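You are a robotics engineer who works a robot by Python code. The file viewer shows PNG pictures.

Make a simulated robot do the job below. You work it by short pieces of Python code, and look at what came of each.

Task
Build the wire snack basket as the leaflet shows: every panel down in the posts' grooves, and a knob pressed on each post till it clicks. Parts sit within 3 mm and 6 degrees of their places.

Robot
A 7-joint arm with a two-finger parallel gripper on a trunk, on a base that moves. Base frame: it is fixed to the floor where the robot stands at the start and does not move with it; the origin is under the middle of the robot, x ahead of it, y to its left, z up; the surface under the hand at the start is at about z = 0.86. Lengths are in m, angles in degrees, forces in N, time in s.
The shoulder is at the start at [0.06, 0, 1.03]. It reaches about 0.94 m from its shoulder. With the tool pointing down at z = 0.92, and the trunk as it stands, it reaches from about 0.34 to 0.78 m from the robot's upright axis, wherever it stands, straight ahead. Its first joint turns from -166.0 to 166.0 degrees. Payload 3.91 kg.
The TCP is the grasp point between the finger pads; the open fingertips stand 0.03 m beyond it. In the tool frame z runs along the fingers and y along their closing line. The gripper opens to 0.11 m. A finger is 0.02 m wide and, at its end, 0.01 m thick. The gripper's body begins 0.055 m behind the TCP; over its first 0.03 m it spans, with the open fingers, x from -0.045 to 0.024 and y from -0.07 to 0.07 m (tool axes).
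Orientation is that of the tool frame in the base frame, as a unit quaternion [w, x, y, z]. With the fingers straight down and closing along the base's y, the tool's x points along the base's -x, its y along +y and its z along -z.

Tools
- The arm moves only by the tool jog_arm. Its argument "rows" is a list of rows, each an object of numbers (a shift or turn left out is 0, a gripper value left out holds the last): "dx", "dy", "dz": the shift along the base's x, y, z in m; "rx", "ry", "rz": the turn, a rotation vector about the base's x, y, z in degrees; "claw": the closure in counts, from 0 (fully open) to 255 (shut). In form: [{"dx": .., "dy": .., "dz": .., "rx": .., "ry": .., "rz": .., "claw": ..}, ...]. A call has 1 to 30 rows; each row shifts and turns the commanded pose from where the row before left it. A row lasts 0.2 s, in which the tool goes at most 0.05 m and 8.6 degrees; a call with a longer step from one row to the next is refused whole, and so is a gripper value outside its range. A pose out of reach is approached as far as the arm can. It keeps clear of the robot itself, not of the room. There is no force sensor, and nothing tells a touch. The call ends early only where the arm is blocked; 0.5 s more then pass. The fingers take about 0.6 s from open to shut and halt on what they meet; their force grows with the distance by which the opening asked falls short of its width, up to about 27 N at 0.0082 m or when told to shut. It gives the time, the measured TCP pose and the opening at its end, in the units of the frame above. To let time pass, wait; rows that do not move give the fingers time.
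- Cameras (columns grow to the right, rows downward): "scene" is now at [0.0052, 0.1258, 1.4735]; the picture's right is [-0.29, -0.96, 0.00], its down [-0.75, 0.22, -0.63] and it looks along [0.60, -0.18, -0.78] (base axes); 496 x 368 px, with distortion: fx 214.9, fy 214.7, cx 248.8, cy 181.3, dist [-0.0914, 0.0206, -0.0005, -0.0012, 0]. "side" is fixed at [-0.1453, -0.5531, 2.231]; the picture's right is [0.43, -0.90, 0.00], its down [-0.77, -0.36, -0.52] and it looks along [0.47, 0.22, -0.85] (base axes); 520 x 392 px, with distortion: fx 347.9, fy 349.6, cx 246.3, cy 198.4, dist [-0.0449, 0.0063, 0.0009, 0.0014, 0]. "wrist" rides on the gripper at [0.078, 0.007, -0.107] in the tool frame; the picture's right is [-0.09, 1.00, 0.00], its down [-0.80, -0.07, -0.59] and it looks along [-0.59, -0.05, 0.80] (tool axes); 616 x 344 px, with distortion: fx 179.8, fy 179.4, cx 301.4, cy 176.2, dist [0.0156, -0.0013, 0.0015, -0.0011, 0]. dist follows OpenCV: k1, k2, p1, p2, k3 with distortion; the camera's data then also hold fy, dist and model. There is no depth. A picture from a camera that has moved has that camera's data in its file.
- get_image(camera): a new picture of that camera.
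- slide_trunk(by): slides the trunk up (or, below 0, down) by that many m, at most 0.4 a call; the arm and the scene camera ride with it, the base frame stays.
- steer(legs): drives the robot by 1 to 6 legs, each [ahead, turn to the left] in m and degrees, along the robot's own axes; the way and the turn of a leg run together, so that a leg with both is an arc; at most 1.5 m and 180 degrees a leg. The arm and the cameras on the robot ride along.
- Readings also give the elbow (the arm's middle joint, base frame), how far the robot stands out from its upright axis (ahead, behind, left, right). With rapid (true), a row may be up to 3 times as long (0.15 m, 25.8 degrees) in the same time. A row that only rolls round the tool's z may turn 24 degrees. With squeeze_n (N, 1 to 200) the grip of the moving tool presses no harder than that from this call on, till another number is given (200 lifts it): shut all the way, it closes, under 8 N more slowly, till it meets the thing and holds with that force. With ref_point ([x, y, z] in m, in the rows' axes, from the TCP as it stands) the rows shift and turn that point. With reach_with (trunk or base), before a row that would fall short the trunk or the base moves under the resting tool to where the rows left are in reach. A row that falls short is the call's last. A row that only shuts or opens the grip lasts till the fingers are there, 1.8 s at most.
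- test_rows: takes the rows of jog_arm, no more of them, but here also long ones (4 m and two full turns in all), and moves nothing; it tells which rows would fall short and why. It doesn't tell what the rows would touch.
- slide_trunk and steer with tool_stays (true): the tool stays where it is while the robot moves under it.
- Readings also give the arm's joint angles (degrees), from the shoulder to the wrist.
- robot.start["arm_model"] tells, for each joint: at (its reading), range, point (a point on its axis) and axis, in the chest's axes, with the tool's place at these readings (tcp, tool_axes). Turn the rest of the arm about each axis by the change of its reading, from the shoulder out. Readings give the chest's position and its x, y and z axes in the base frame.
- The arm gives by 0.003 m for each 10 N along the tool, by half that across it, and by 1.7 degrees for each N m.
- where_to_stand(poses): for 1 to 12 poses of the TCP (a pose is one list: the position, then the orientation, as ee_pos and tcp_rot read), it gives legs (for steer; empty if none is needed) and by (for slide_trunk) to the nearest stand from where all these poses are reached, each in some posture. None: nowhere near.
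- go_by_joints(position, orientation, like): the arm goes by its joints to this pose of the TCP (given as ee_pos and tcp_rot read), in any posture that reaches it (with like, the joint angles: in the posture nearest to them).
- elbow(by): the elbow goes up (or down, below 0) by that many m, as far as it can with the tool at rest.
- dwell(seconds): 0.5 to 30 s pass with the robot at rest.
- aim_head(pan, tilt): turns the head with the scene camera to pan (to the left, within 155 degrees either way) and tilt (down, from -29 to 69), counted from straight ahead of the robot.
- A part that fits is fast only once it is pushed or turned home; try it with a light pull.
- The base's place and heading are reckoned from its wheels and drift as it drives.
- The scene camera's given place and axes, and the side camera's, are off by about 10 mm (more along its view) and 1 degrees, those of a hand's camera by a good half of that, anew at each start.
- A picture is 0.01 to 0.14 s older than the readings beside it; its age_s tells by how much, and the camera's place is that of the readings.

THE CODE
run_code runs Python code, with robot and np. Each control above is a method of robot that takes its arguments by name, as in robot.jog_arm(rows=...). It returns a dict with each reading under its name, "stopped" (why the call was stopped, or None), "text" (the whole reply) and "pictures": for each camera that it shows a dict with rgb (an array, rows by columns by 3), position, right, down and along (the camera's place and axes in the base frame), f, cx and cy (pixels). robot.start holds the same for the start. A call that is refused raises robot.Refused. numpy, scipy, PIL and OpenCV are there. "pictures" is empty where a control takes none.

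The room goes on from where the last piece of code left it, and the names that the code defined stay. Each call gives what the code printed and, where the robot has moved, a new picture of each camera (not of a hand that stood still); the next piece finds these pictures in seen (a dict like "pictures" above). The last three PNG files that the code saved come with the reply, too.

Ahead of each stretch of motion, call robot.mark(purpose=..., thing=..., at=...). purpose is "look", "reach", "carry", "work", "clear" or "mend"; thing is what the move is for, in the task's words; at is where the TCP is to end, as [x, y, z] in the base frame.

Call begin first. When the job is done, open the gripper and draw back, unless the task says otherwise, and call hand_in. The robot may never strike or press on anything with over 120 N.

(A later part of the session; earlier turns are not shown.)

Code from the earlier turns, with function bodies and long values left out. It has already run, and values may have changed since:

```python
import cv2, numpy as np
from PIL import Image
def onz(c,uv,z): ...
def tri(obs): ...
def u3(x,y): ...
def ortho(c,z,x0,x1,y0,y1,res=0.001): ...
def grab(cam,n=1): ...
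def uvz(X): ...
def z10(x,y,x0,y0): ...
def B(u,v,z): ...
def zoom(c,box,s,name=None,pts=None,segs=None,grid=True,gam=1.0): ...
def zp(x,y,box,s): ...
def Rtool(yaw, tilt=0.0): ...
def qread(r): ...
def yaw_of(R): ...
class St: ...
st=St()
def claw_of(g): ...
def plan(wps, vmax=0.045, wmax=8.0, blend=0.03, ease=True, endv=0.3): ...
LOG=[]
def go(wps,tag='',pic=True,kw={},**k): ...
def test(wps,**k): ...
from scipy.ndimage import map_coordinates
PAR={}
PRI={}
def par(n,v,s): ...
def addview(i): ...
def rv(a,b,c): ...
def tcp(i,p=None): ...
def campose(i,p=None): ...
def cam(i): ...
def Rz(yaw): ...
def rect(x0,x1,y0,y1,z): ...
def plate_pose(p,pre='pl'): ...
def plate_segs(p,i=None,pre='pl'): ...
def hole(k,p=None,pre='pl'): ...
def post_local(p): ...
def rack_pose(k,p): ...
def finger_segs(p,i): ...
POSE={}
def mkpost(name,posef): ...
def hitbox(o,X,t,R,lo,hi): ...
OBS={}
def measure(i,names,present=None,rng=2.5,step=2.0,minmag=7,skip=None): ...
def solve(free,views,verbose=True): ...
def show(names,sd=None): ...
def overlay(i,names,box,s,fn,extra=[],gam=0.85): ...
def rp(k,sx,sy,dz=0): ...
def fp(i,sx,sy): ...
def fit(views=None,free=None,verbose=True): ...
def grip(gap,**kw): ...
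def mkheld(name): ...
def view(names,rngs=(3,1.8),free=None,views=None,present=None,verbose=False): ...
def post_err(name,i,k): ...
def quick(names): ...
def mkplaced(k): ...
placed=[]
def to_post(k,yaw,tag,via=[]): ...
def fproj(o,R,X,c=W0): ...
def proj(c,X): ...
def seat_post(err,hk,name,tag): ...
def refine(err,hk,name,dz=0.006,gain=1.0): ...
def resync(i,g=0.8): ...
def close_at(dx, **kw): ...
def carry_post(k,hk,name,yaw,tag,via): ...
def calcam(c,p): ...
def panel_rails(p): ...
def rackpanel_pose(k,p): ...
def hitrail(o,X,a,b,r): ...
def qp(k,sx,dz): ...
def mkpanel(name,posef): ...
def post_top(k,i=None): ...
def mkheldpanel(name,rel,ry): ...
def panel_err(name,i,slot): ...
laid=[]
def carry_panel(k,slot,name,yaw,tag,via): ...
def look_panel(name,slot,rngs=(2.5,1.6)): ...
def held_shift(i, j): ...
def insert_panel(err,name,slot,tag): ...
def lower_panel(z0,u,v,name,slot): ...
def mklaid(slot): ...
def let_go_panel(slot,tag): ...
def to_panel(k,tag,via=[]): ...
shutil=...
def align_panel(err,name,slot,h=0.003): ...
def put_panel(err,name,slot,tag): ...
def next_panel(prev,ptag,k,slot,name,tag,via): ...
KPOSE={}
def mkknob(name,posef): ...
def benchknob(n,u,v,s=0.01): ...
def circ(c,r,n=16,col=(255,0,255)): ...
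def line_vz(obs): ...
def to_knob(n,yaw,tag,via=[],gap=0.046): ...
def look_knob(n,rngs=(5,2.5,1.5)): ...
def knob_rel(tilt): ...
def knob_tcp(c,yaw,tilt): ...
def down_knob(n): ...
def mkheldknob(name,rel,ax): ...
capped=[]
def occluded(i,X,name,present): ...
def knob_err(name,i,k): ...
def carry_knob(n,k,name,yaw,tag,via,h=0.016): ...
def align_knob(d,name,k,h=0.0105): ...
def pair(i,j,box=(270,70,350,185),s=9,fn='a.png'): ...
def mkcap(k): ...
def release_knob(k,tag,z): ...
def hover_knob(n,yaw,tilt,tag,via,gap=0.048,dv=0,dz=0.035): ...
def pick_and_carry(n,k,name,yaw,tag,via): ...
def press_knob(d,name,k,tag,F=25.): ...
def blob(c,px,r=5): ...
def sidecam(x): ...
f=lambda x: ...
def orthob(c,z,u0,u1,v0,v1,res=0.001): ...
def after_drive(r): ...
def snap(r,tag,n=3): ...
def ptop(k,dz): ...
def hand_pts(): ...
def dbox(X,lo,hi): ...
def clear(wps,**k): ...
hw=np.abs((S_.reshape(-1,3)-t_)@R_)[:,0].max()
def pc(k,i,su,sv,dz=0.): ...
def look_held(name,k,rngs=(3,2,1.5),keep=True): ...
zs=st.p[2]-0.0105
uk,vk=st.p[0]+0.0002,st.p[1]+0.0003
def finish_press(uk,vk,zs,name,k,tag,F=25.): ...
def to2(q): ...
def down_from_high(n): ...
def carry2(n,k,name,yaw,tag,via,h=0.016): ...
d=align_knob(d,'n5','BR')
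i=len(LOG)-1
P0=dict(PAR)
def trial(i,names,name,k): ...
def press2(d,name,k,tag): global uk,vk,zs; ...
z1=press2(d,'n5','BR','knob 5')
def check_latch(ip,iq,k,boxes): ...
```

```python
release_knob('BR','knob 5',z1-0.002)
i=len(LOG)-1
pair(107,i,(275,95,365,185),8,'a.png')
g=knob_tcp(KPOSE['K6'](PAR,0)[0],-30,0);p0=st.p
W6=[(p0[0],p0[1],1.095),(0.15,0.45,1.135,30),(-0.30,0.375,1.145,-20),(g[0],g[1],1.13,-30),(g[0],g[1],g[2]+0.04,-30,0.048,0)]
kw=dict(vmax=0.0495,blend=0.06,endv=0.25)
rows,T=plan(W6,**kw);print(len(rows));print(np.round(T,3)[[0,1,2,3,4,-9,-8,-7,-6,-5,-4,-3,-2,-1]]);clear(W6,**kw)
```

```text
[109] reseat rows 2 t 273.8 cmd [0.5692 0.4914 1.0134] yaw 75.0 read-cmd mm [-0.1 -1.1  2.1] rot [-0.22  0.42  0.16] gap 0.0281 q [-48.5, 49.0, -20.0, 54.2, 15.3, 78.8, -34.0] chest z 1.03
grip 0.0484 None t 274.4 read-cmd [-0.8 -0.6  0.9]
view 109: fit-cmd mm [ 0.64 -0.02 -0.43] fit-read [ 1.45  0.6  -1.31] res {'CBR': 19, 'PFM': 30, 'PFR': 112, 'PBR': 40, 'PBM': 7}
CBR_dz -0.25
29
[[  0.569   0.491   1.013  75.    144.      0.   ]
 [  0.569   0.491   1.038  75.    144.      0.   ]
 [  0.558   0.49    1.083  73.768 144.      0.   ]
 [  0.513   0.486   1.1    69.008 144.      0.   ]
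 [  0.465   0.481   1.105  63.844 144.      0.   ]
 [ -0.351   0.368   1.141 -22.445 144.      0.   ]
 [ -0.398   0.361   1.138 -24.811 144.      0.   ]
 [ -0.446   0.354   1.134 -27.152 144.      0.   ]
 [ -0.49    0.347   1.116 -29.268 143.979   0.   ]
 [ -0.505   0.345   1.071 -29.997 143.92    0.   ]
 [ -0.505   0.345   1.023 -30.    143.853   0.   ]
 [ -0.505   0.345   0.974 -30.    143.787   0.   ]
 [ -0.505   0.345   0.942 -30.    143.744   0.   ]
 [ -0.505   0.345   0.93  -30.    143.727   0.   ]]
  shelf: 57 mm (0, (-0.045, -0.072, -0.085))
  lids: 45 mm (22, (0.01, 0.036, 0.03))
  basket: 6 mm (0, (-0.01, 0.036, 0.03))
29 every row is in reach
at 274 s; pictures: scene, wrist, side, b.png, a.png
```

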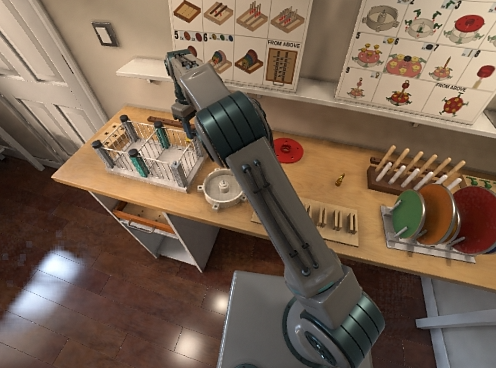

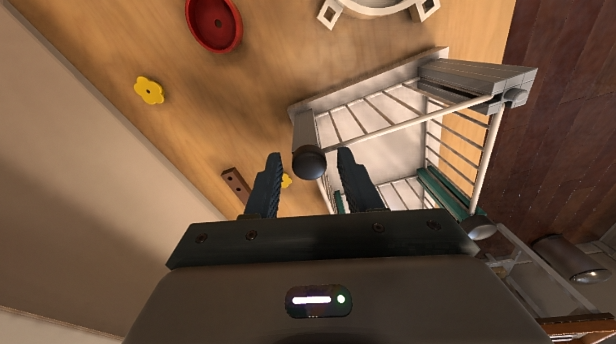

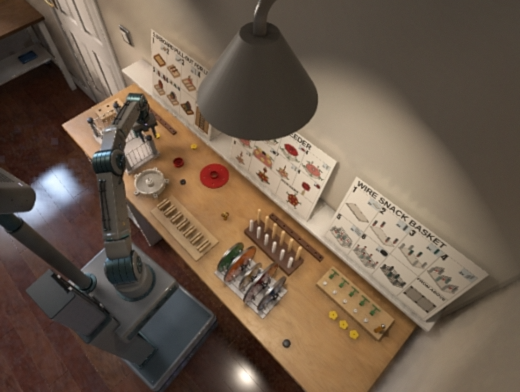

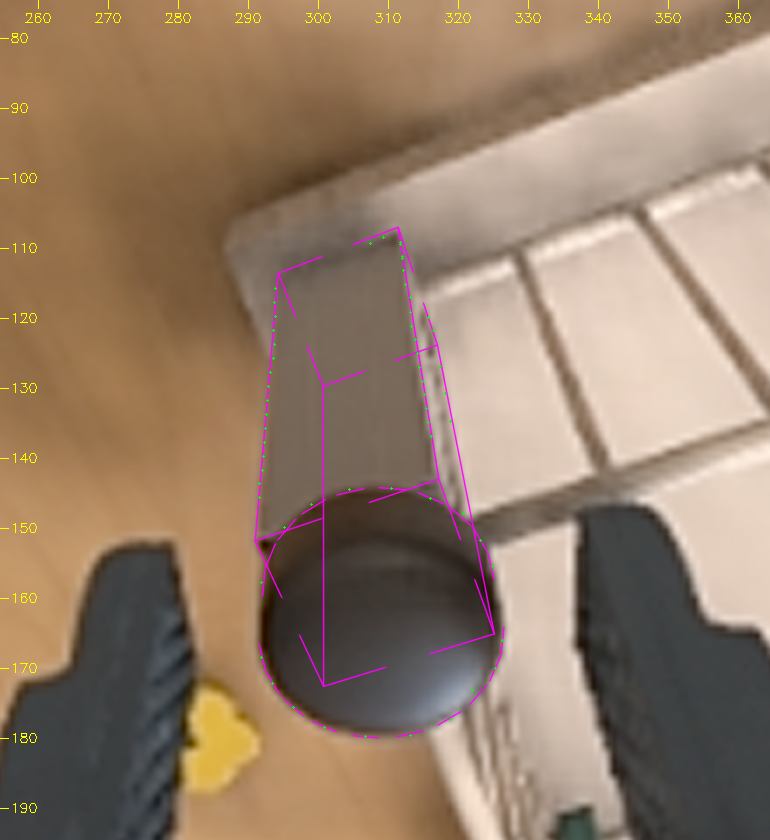

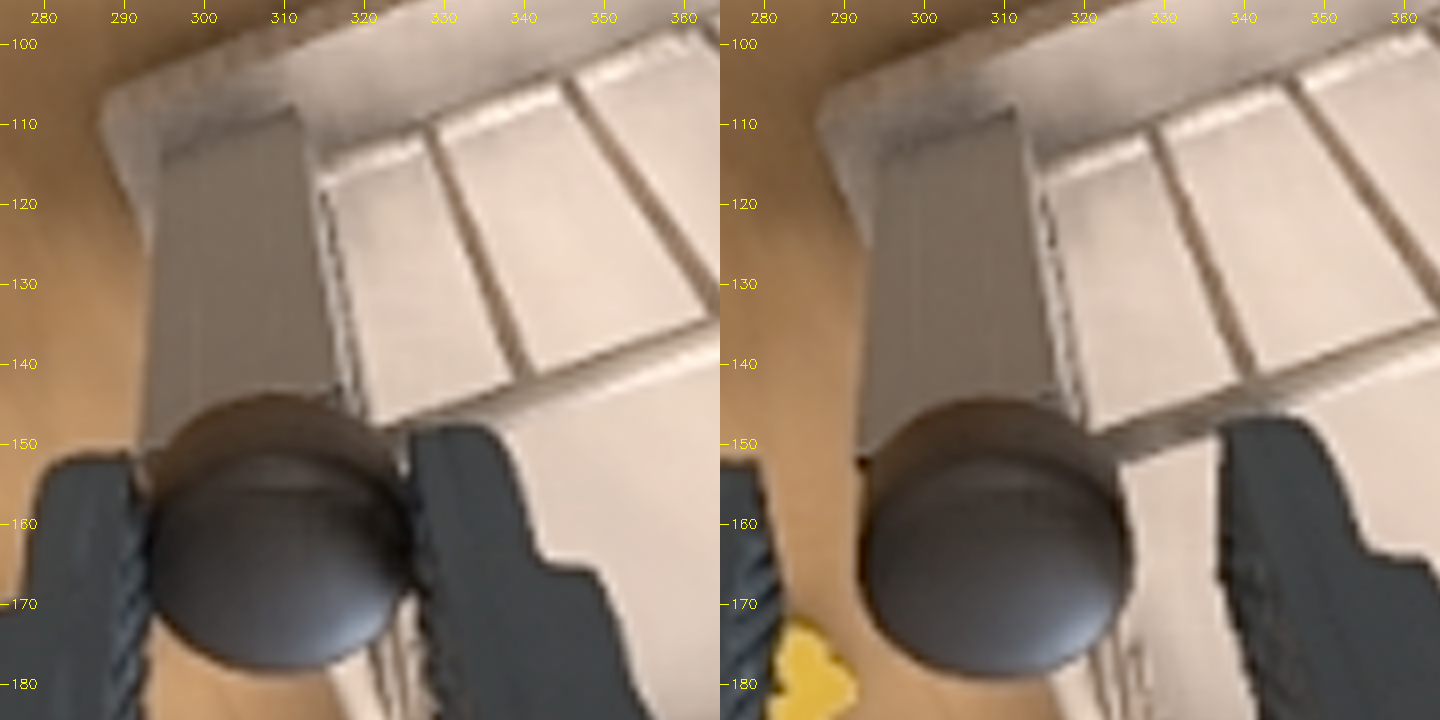

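```python
robot.mark(purpose='reach',thing='knob 6',at=B(*g).tolist())
go(W6,'hover knob 6',**kw)
print('elbow',uvz(st.r['elbow'])[0])
d=look_knob('K6',(5,3,1.5))
```

```text
[110] hover knob 6 rows 29 t 280.7 cmd [-0.5047  0.3451  0.9303] yaw -30.0 read-cmd mm [0.6 0.9 0.3] rot [-0.23 -0.02  0.18] gap 0.0484 q [48.8, 58.2, -49.7, 66.0, 42.8, 73.2, -56.6] chest z 1.0306
elbow [-0.1629  0.2985  1.2073]
view 110: fit-cmd mm [ 0.76  0.37 -0.07] fit-read [ 0.13 -0.52 -0.38] res {'fing': 26, 'K6': 20}
kn_R 14.52±0.06, kn_h 13.28±0.26, kn_c 1.26±0.30, be_z 858.05±0.30, K6_u -504.82±0.43, K6_v 345.59±0.44
knob centre in tool mm [-0.1834 -0.6131 65.5272] in bench [ -0.8749   0.0796 -65.5244]
at 281 s; pictures: scene, wrist, side, a.png
```

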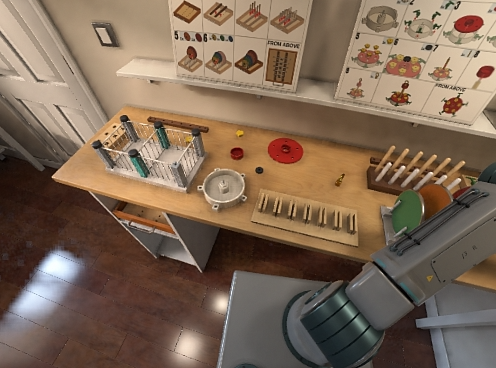

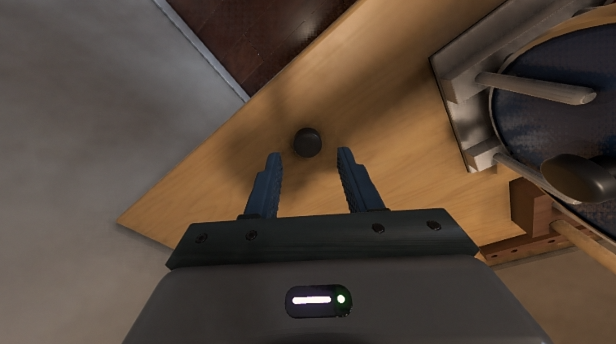

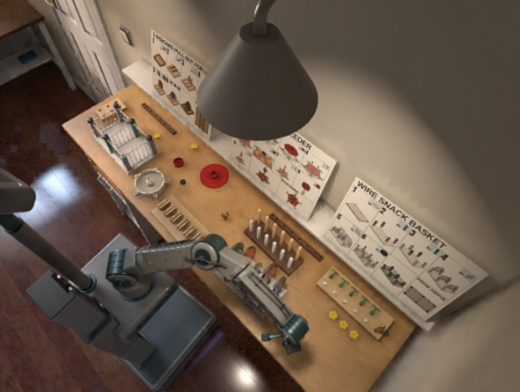

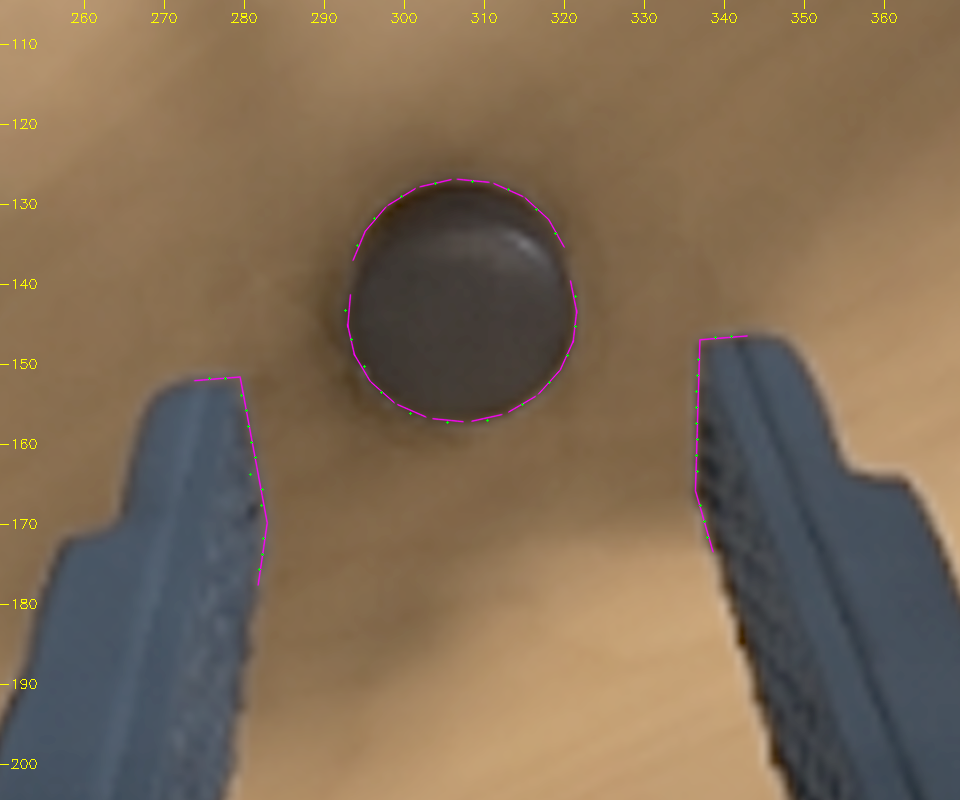

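```python
d=down_knob('K6');t,R=tcp(len(LOG)-1);rel=d@R-knob_rel(st.tilt);print('rel mm',1000*rel);shutil.copy('a.png','c.png')
if len(OBS.get((len(LOG)-1,'K6'),{'t':[]})['t'])>=12 and np.abs(rel).max()<0.003:
    p0=st.p
    via=[(p0[0],p0[1],1.125,-30),(-0.28,0.38,1.145,-12),(0.1,0.425,1.135,30),(0.5,0.36,1.095,70)]
    d=carry2('K6','FR','n6',75,'knob 6',via,h=0.017)
    i=len(LOG)-1
    overlay(i,['plate','n6']+placed,(80,20,480,260),3,'b.png',gam=0.7)
```

```text
[111] at knob rows 5 t 282.2 cmd [-0.5048  0.3456  0.8908] yaw -30.0 read-cmd mm [-0.4 -0.2  1.3] rot [-0.23 -0.02  0.18] gap 0.0484 q [48.9, 61.0, -49.0, 67.3, 44.8, 69.8, -57.8] chest z 1.0296
view 111: fit-cmd mm [-0.15 -0.17  1.14] fit-read [ 0.2   0.04 -0.13] res {'fing': 25, 'K6': 17}
kn_R 14.52±0.06, kn_h 13.27±0.26, kn_c 1.25±0.30, be_z 858.07±0.30, K6_u -504.94±0.37, K6_v 345.56±0.38
knob centre in tool mm [ 0.0383  0.1092 27.2645] in bench [  0.0414   0.1428 -27.2643]
rel mm [0.0383 0.1092 1.6213]
29 [[-0.0948, 0.0222, 0.0643], [-0.0472, 0.0125, 0.0582], [-0.0044, 0.0012, 0.0407], [0.0, 0.0, 0.0098], [0.0, 0.0, 0.0]]
  lids: 41 mm (6, (0.01, 0.036, 0.03))
  basket: 18 mm (28, (-0.01, -0.036, 0.03))
29 every row is in reach
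grip 0.0289 None
[112] over FR rows 29 t 289.3 cmd [0.5668 0.3419 1.0332] yaw 75.0 read-cmd mm [ 0.3 -1.1  0.5] rot [-0.24  0.09  0.1 ] gap 0.0289 q [-61.2, 31.9, -15.4, 80.8, 8.6, 68.2, -21.1] chest z 1.0301
view 112: fit-cmd mm [ 0.83 -0.35  0.55] fit-read [0.55 0.77 0.03] res {'n6': 12, 'PFR': 57, 'PBR': 39}
n6_x 0.02±0.31, n6_y -0.02±0.21, n6_z 27.07±0.43, n6_rx 0.00±0.30, n6_ry -0.15±0.98, p2_u 717.97±0.29, p2_v 414.91±0.29, p2_y 0.77±0.05
n6 underside - post top mm [ 1.06 -0.01 17.74] lean(u,v) deg [ 0.01 -0.18]
at 289 s; pictures: scene, wrist, side, c.png, a.png, b.png
```

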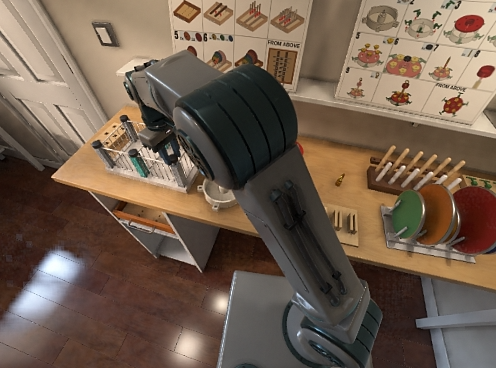

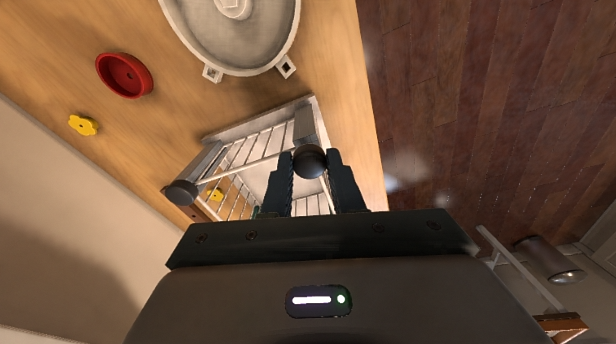

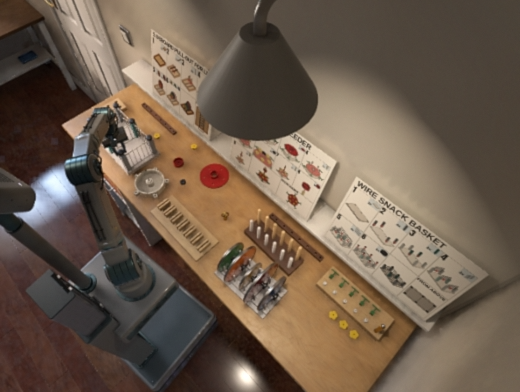

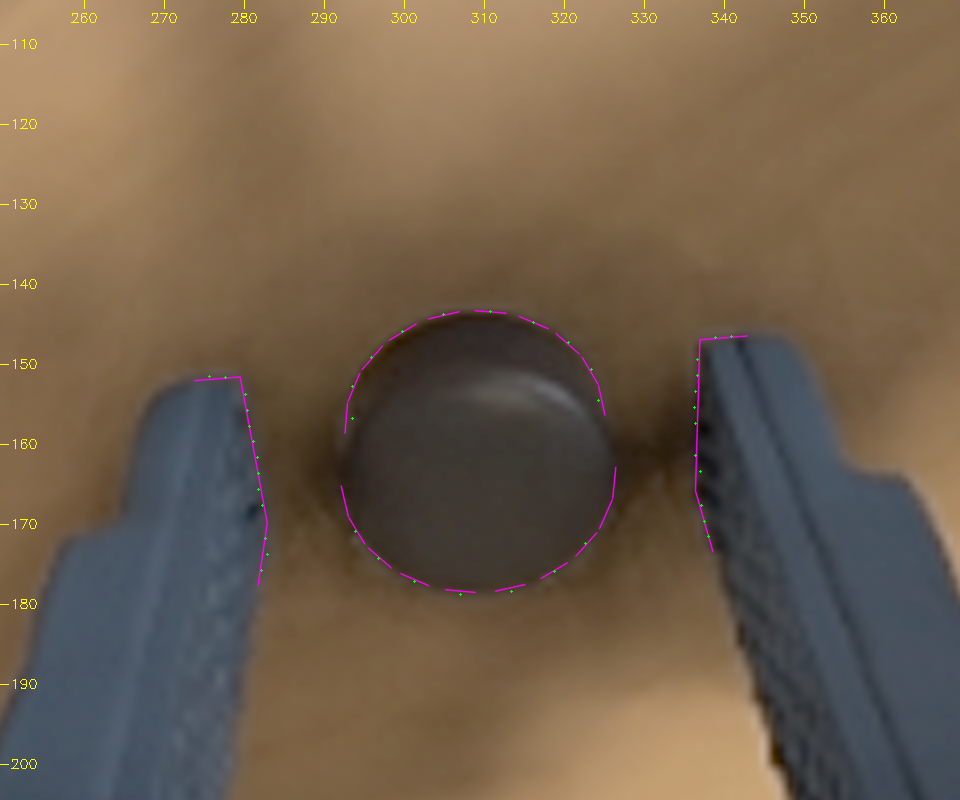

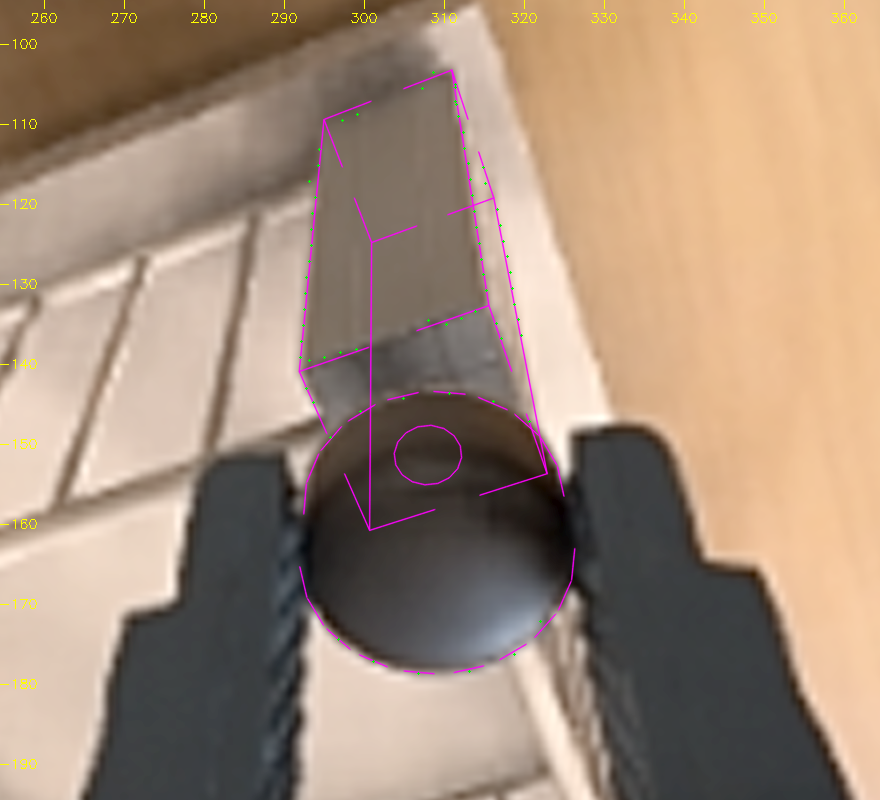

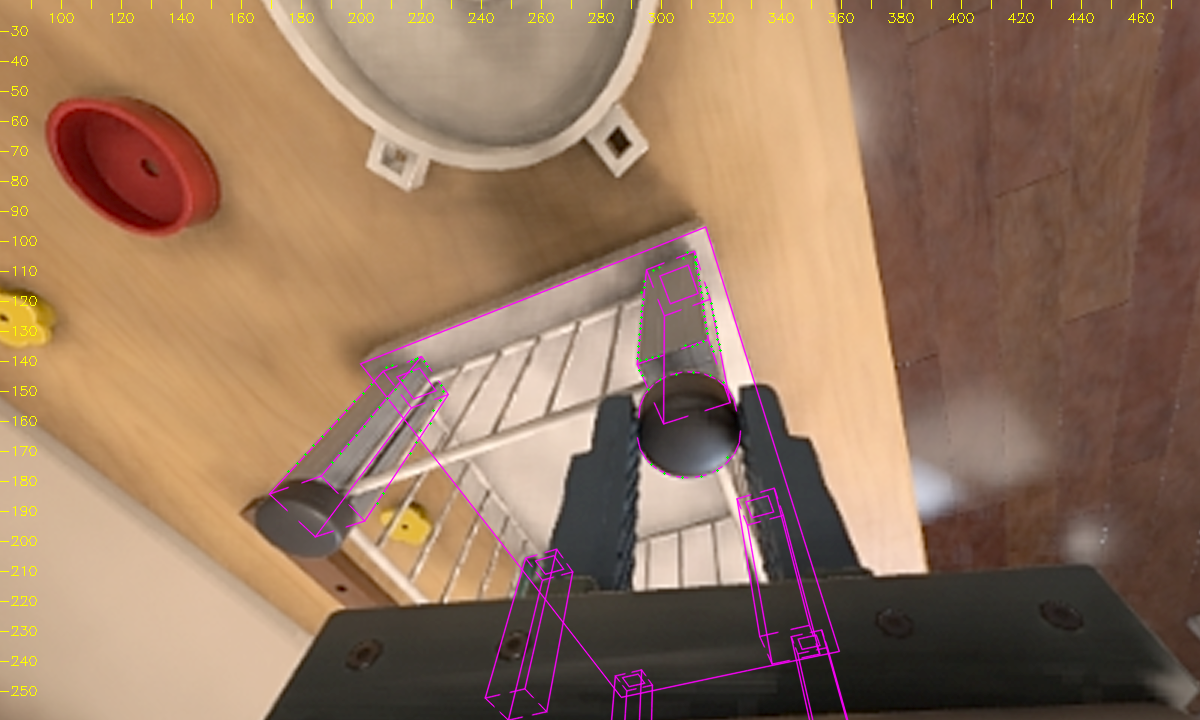

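```python
d=align_knob(d+[0.0003,0,0],'n6','FR')
i=len(LOG)-1;P0=dict(PAR)
for n in('PFR_du','PFR_dv','PFR_rx','PFR_ry'): PRI[n+'_old']=PRI[n]
measure(i,['plate'],present=['n6']+placed+laid+capped,rng=1.5,skip=lambda n,j:j>=4)
keepP={n:PRI[n] for n in('PFR_du','PFR_dv','PFR_rx','PFR_ry')}
for n in list(PRI):
    if n.endswith('_old'): PRI.pop(n)
for n in keepP: PRI[n]=(PAR[n],0.0003 if n[-2]=='d' else 0.4)
sd=fit([112,i],list(keepP),False);show(list(keepP),sd);d2=knob_err('n6',i,'FR')
measure(i,['PFR'],present=['n6']+placed+laid+capped,rng=1.5);sd=fit([112,i],list(keepP),False);d2=knob_err('n6',i,'FR')
overlay(i,['n6','PFR','plate'],(275,90,345,185),10,'a.png',gam=0.7)
pair(106,i,(280,125,335,175),14,'b.png')
```

```text
[113] align rows 3 t 290.2 cmd [0.5663 0.3416 1.0265] yaw 75.0 read-cmd mm [-0.3 -0.9  0.5] rot [-0.24  0.09  0.1 ] gap 0.0289 q [-61.0, 32.2, -15.3, 81.6, 8.6, 67.1, -21.3] chest z 1.0301
view 113: fit-cmd mm [0.09 0.31 0.14] fit-read [ 0.38  1.2  -0.36] res {'n6': 12, 'PFR': 55, 'PBR': 39}
n6_x 0.07±0.28, n6_y -0.00±0.17, n6_z 26.96±0.41, n6_rx -0.00±0.30, n6_ry -0.25±0.97, p2_u 717.88±0.27, p2_v 414.66±0.27, p2_y 0.76±0.05
n6 underside - post top mm [-0.17  0.59 10.74] lean(u,v) deg [-0.05 -0.28]
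PFR_du -0.23±0.24, PFR_dv -0.15±0.18, PFR_rx 0.28±0.16, PFR_ry -0.22±0.12
n6 underside - post top mm [ 0.25  0.79 10.26] lean(u,v) deg [-0.12 -0.25]
n6 underside - post top mm [ 0.24  0.79 10.25] lean(u,v) deg [-0.12 -0.25]
at 290 s; pictures: scene, wrist, side, a.png, b.png
```

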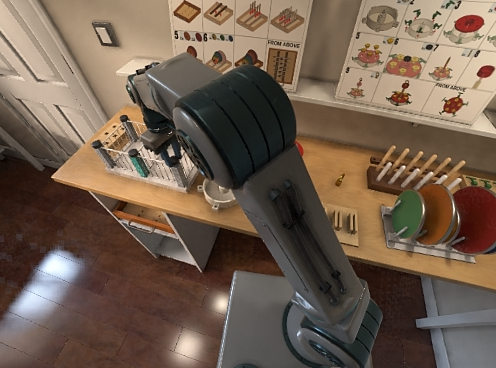

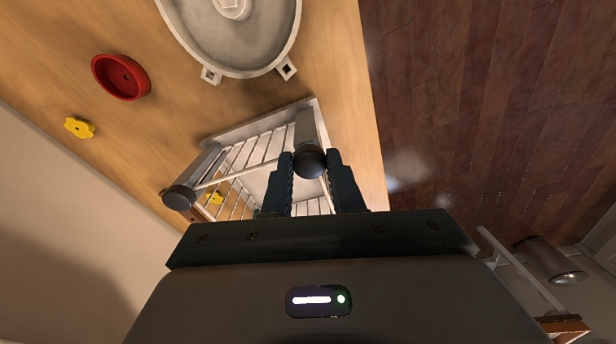

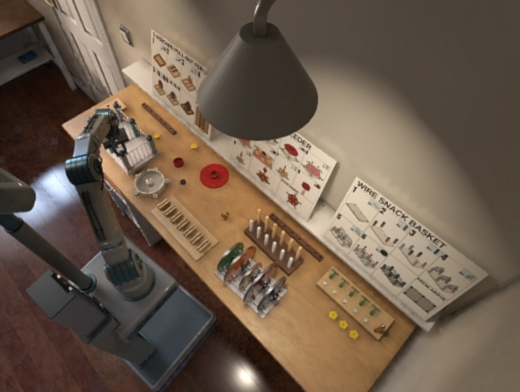

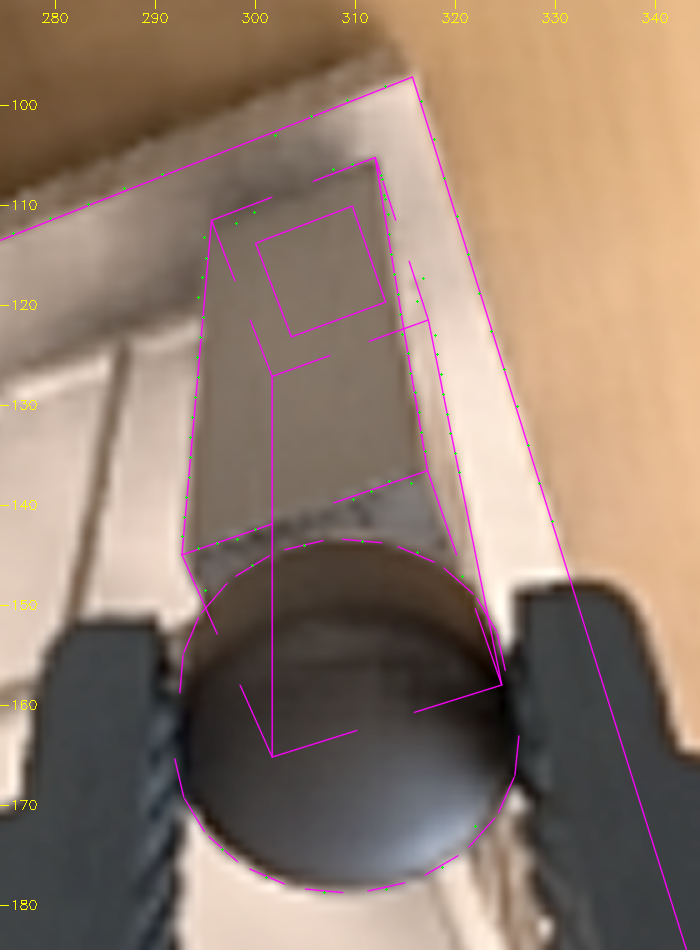

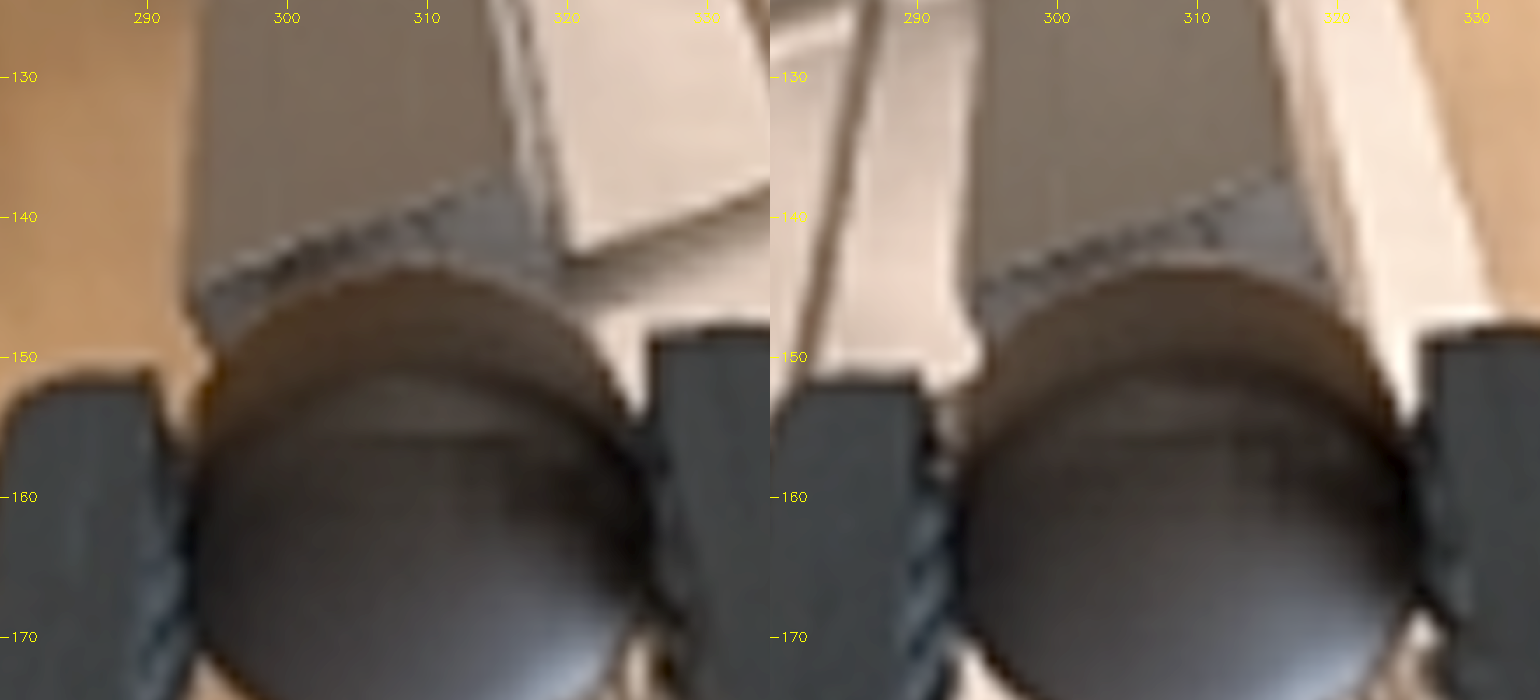

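```python
z1=press2(d2,'n6','FR','knob 6');print(z1)
if z1 is not None:
    iq=len(LOG)-1;ip=iq-1
    pair(ip,iq,(255,90,345,185),8,'b.png')
    check_latch(ip,iq,'FR',[(289,146,296,154),(312,139,318,146),(262,148,280,160),(304,92,322,104)])
```

```text
[114] on pin rows 4 t 291.2 cmd [0.5661 0.341  1.0195] yaw 75.0 read-cmd mm [-0.1 -0.5  1.2] rot [-0.24  0.09  0.1 ] gap 0.0289 q [-61.0, 32.4, -15.1, 82.4, 8.6, 66.1, -21.3] chest z 1.0301
[114] press rows 5 t 292.4 cmd [0.5661 0.341  1.0081] yaw 75.0 read-cmd mm [-1.9 -0.7  7.5] rot [-0.3   0.5   0.26] gap 0.0289 q [-60.9, 32.5, -14.9, 82.9, 8.7, 65.2, -21.4] chest z 1.0298
view 114: fit-cmd mm [-0.85 -0.26  7.4 ] fit-read [ 1.06  0.48 -0.07] res {'n6': 12, 'PFR': 39, 'PBR': 46}
n6 underside - post top mm [-0.62 -0.21 -0.36] lean(u,v) deg [-0.52 -0.28]
[115] pull rows 4 t 293.5 cmd [0.5661 0.341  1.0197] yaw 75.0 read-cmd mm [ 0.  -1.  -1.3] rot [-0.32  0.18  0.  ] gap 0.0289 q [-60.8, 32.4, -14.8, 82.5, 8.5, 66.0, -21.2] chest z 1.0289
view 115: fit-cmd mm [-0.45 -0.96 -1.19] fit-read [-0.46  0.08  0.08] res {'PBR': 44}
n6 underside - post top mm [-0.47 -0.96  2.59] lean(u,v) deg [-0.09 -0.2 ]
1.0156706531346857
114 corner if the post stayed down [317.48 143.21]
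114 corner if the post stayed down [291.58 151.55]
115 corner if the post stayed down [316.34 141.74]
115 corner if the post stayed down [290.89 150.05]
(289, 146, 296, 154) (np.float64(0.9990262223989403), np.float64(0.0), np.float64(0.0))
(312, 139, 318, 146) (np.float64(0.9976598079357308), np.float64(0.0), np.float64(0.0))
(262, 148, 280, 160) (np.float64(0.9638342753660394), np.float64(-0.2), np.float64(-2.7))
(304, 92, 322, 104) (np.float64(0.9923785086719393), np.float64(-0.3), np.float64(0.0))
at 294 s; pictures: scene, wrist, side, b.png, a.png
```

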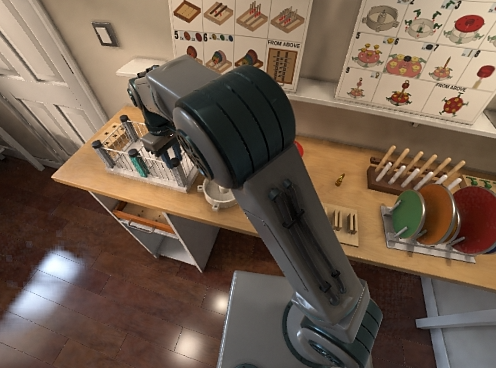

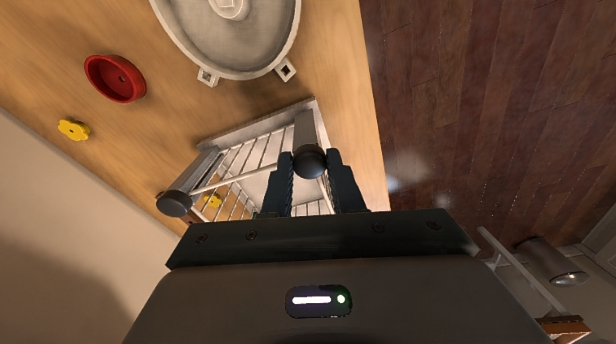

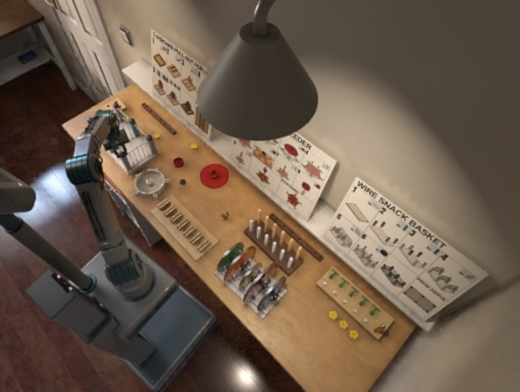

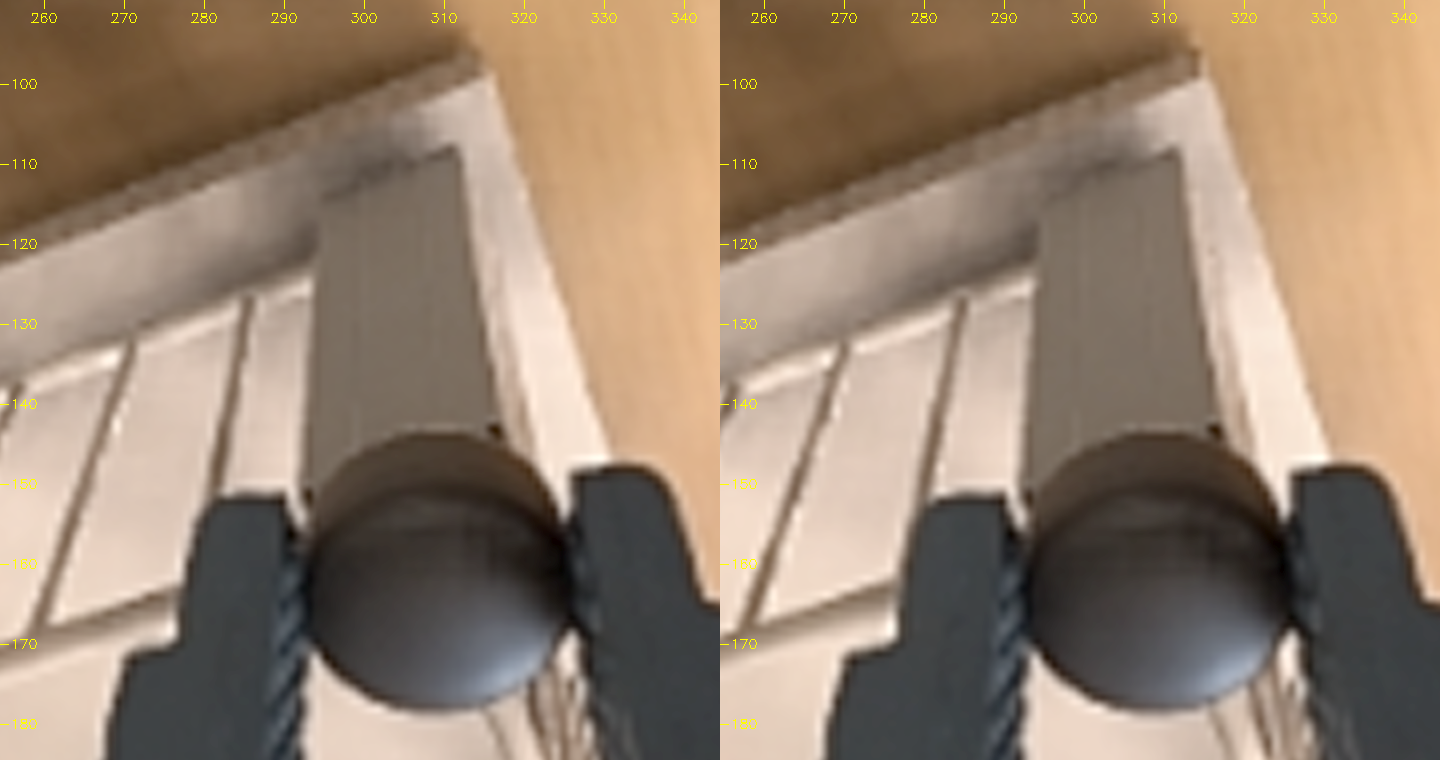

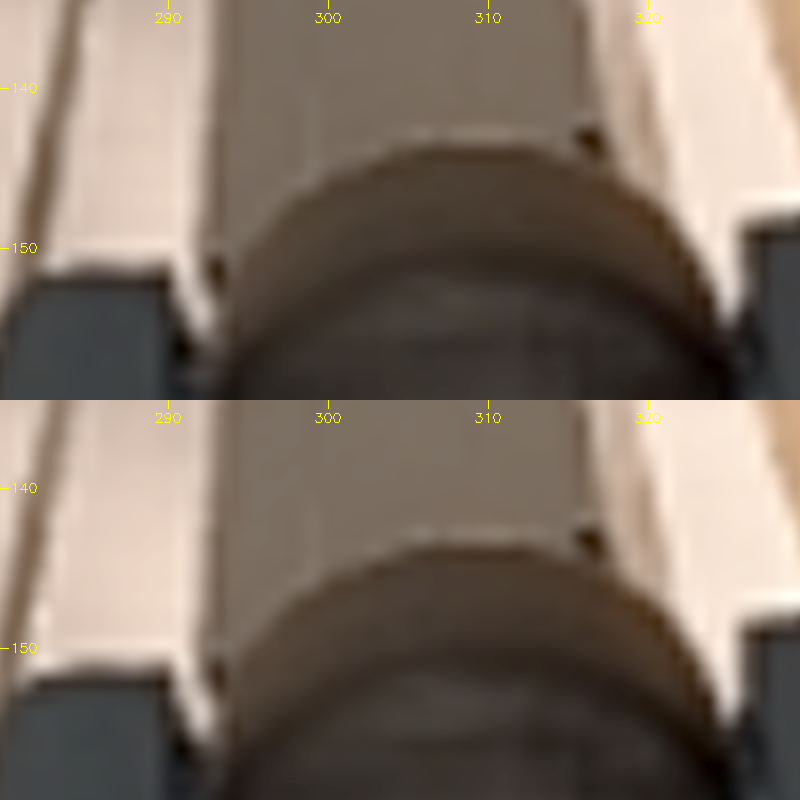

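```python
release_knob('FR','knob 6',z1-0.002)
shutil.copy('b.png','c.png')
p0=st.p
Wf=[(p0[0],p0[1],1.085),(0.42,0.35,1.125,60,0.085),(0.26,0.36,1.135,42,0.11)]
print(claw_of(0.11),claw_of(0.108))
Wf[-1]=(0.26,0.36,1.135,42,0.108)
rows,T=plan(Wf,blend=0.04);print([r.get('claw') for r in rows]);print(np.round(T[:4],3))
if min(r.get('claw',99) for r in rows)>=0:
    robot.mark(purpose='clear',thing='basket',at=B(0.26,0.36,1.135).tolist())
    go(Wf,'clear',blend=0.04)
    S=grab('scene',5);D=grab('side',5)
    zoom(S,(75,95,225,205),7,'a.png');zoom(D,(70,85,180,185),8,'b.png')
```

```text
[116] reseat rows 2 t 294.3 cmd [0.5661 0.341  1.0137] yaw 75.0 read-cmd mm [-0.7 -0.9  1.4] rot [-0.31  0.34  0.  ] gap 0.0289 q [-60.9, 32.4, -14.8, 82.9, 8.5, 65.4, -21.2] chest z 1.0291
grip 0.048 None t 295.1 read-cmd [-2.2 -1.5  0.3]
view 116: fit-cmd mm [-1.48  0.01  0.17] fit-read [ 0.71  1.5  -0.16] res {'CFR': 19, 'PFM': 7, 'PFR': 40, 'PBR': 46}
CFR_dz -0.33
0.0 4.636363636363638
[None, 139, 116, 91, 67, 48, 33, 19, 9, 5]
[[  0.566   0.341   1.014  75.    144.      0.   ]
 [  0.566   0.341   1.036  75.    144.      0.   ]
 [  0.557   0.342   1.078  74.067 138.649   0.   ]
 [  0.519   0.344   1.098  70.133 116.083   0.   ]]
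[117] clear rows 10 t 297.6 cmd [0.26  0.36  1.135] yaw 42.0 read-cmd mm [-0.7 -1.  -0.7] rot [-0.29  0.18 -0.02] gap 0.1056 q [-48.8, -4.9, -24.8, 112.3, -2.2, 71.7, -8.0] chest z 1.0291
at 298 s; pictures: scene, wrist, side, c.png, a.png, b.png
```

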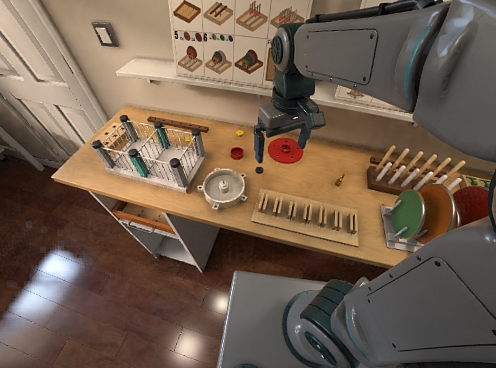

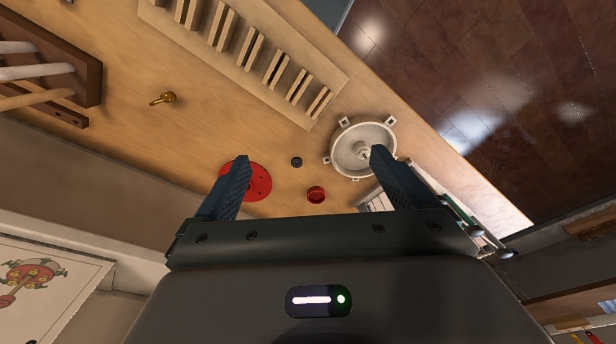

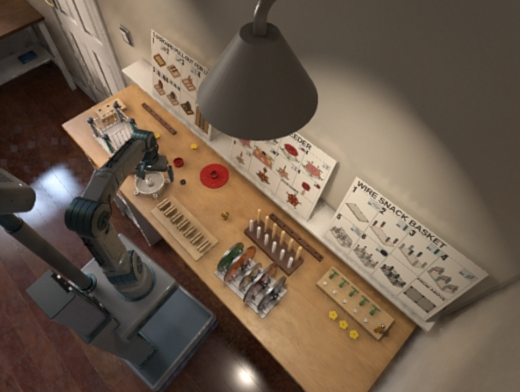

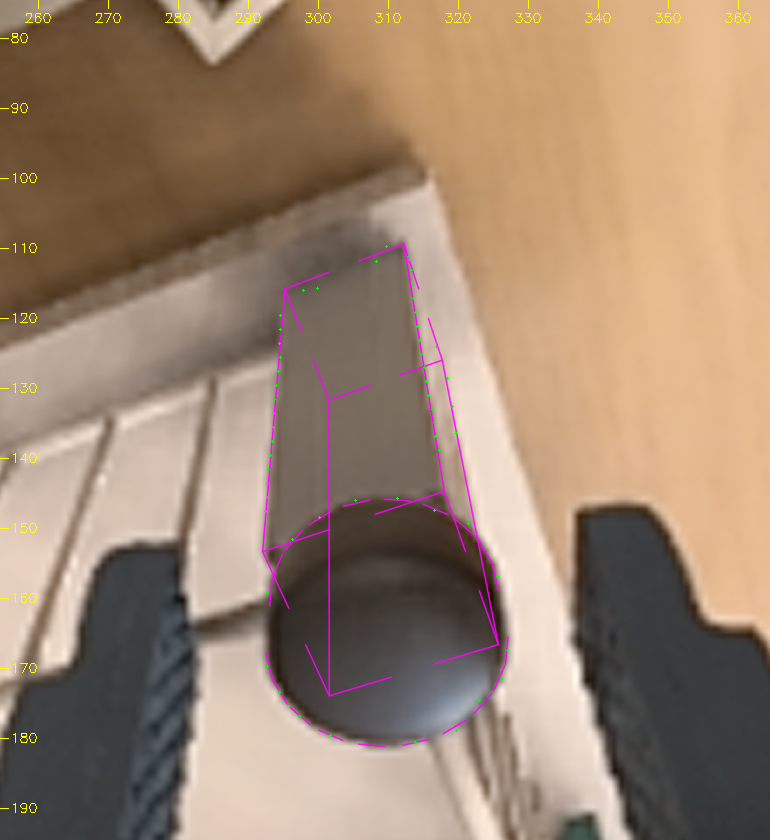

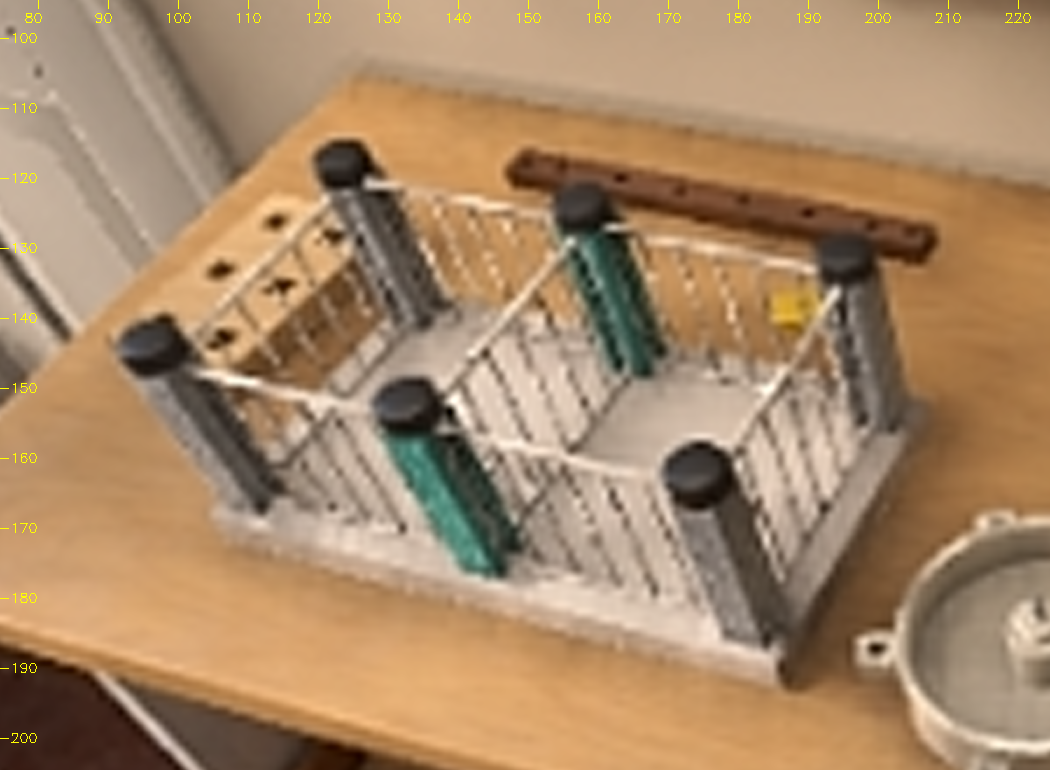

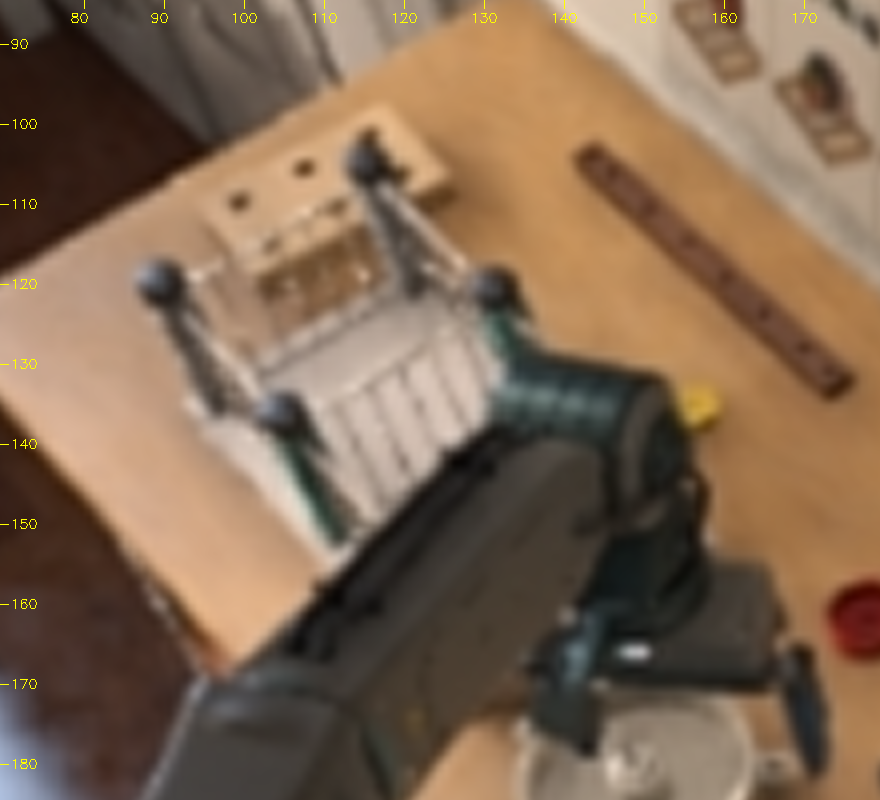

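```python
D0=robot.start['pictures']['side']
a=zoom(D0,(50,70,430,392),2,grid=False);b=zoom(D,(50,70,430,392),2,grid=False)
Image.fromarray(np.hstack([a,b])).save('a.png')
A=D0['rgb'].astype(float);Bq=D['rgb'].astype(float);A*=Bq.mean((0,1))/A.mean((0,1))
df=np.abs(cv2.GaussianBlur(A,(0,0),1)-cv2.GaussianBlur(Bq,(0,0),1)).max(2)
Image.fromarray(cv2.resize(np.clip(df*3,0,255).astype(np.uint8),None,fx=2,fy=2)).save('b.png')
zoom(D,(320,170,495,330),6,'c.png',grid=False)
```

```text
at 298 s; pictures: a.png, b.png, c.png
```

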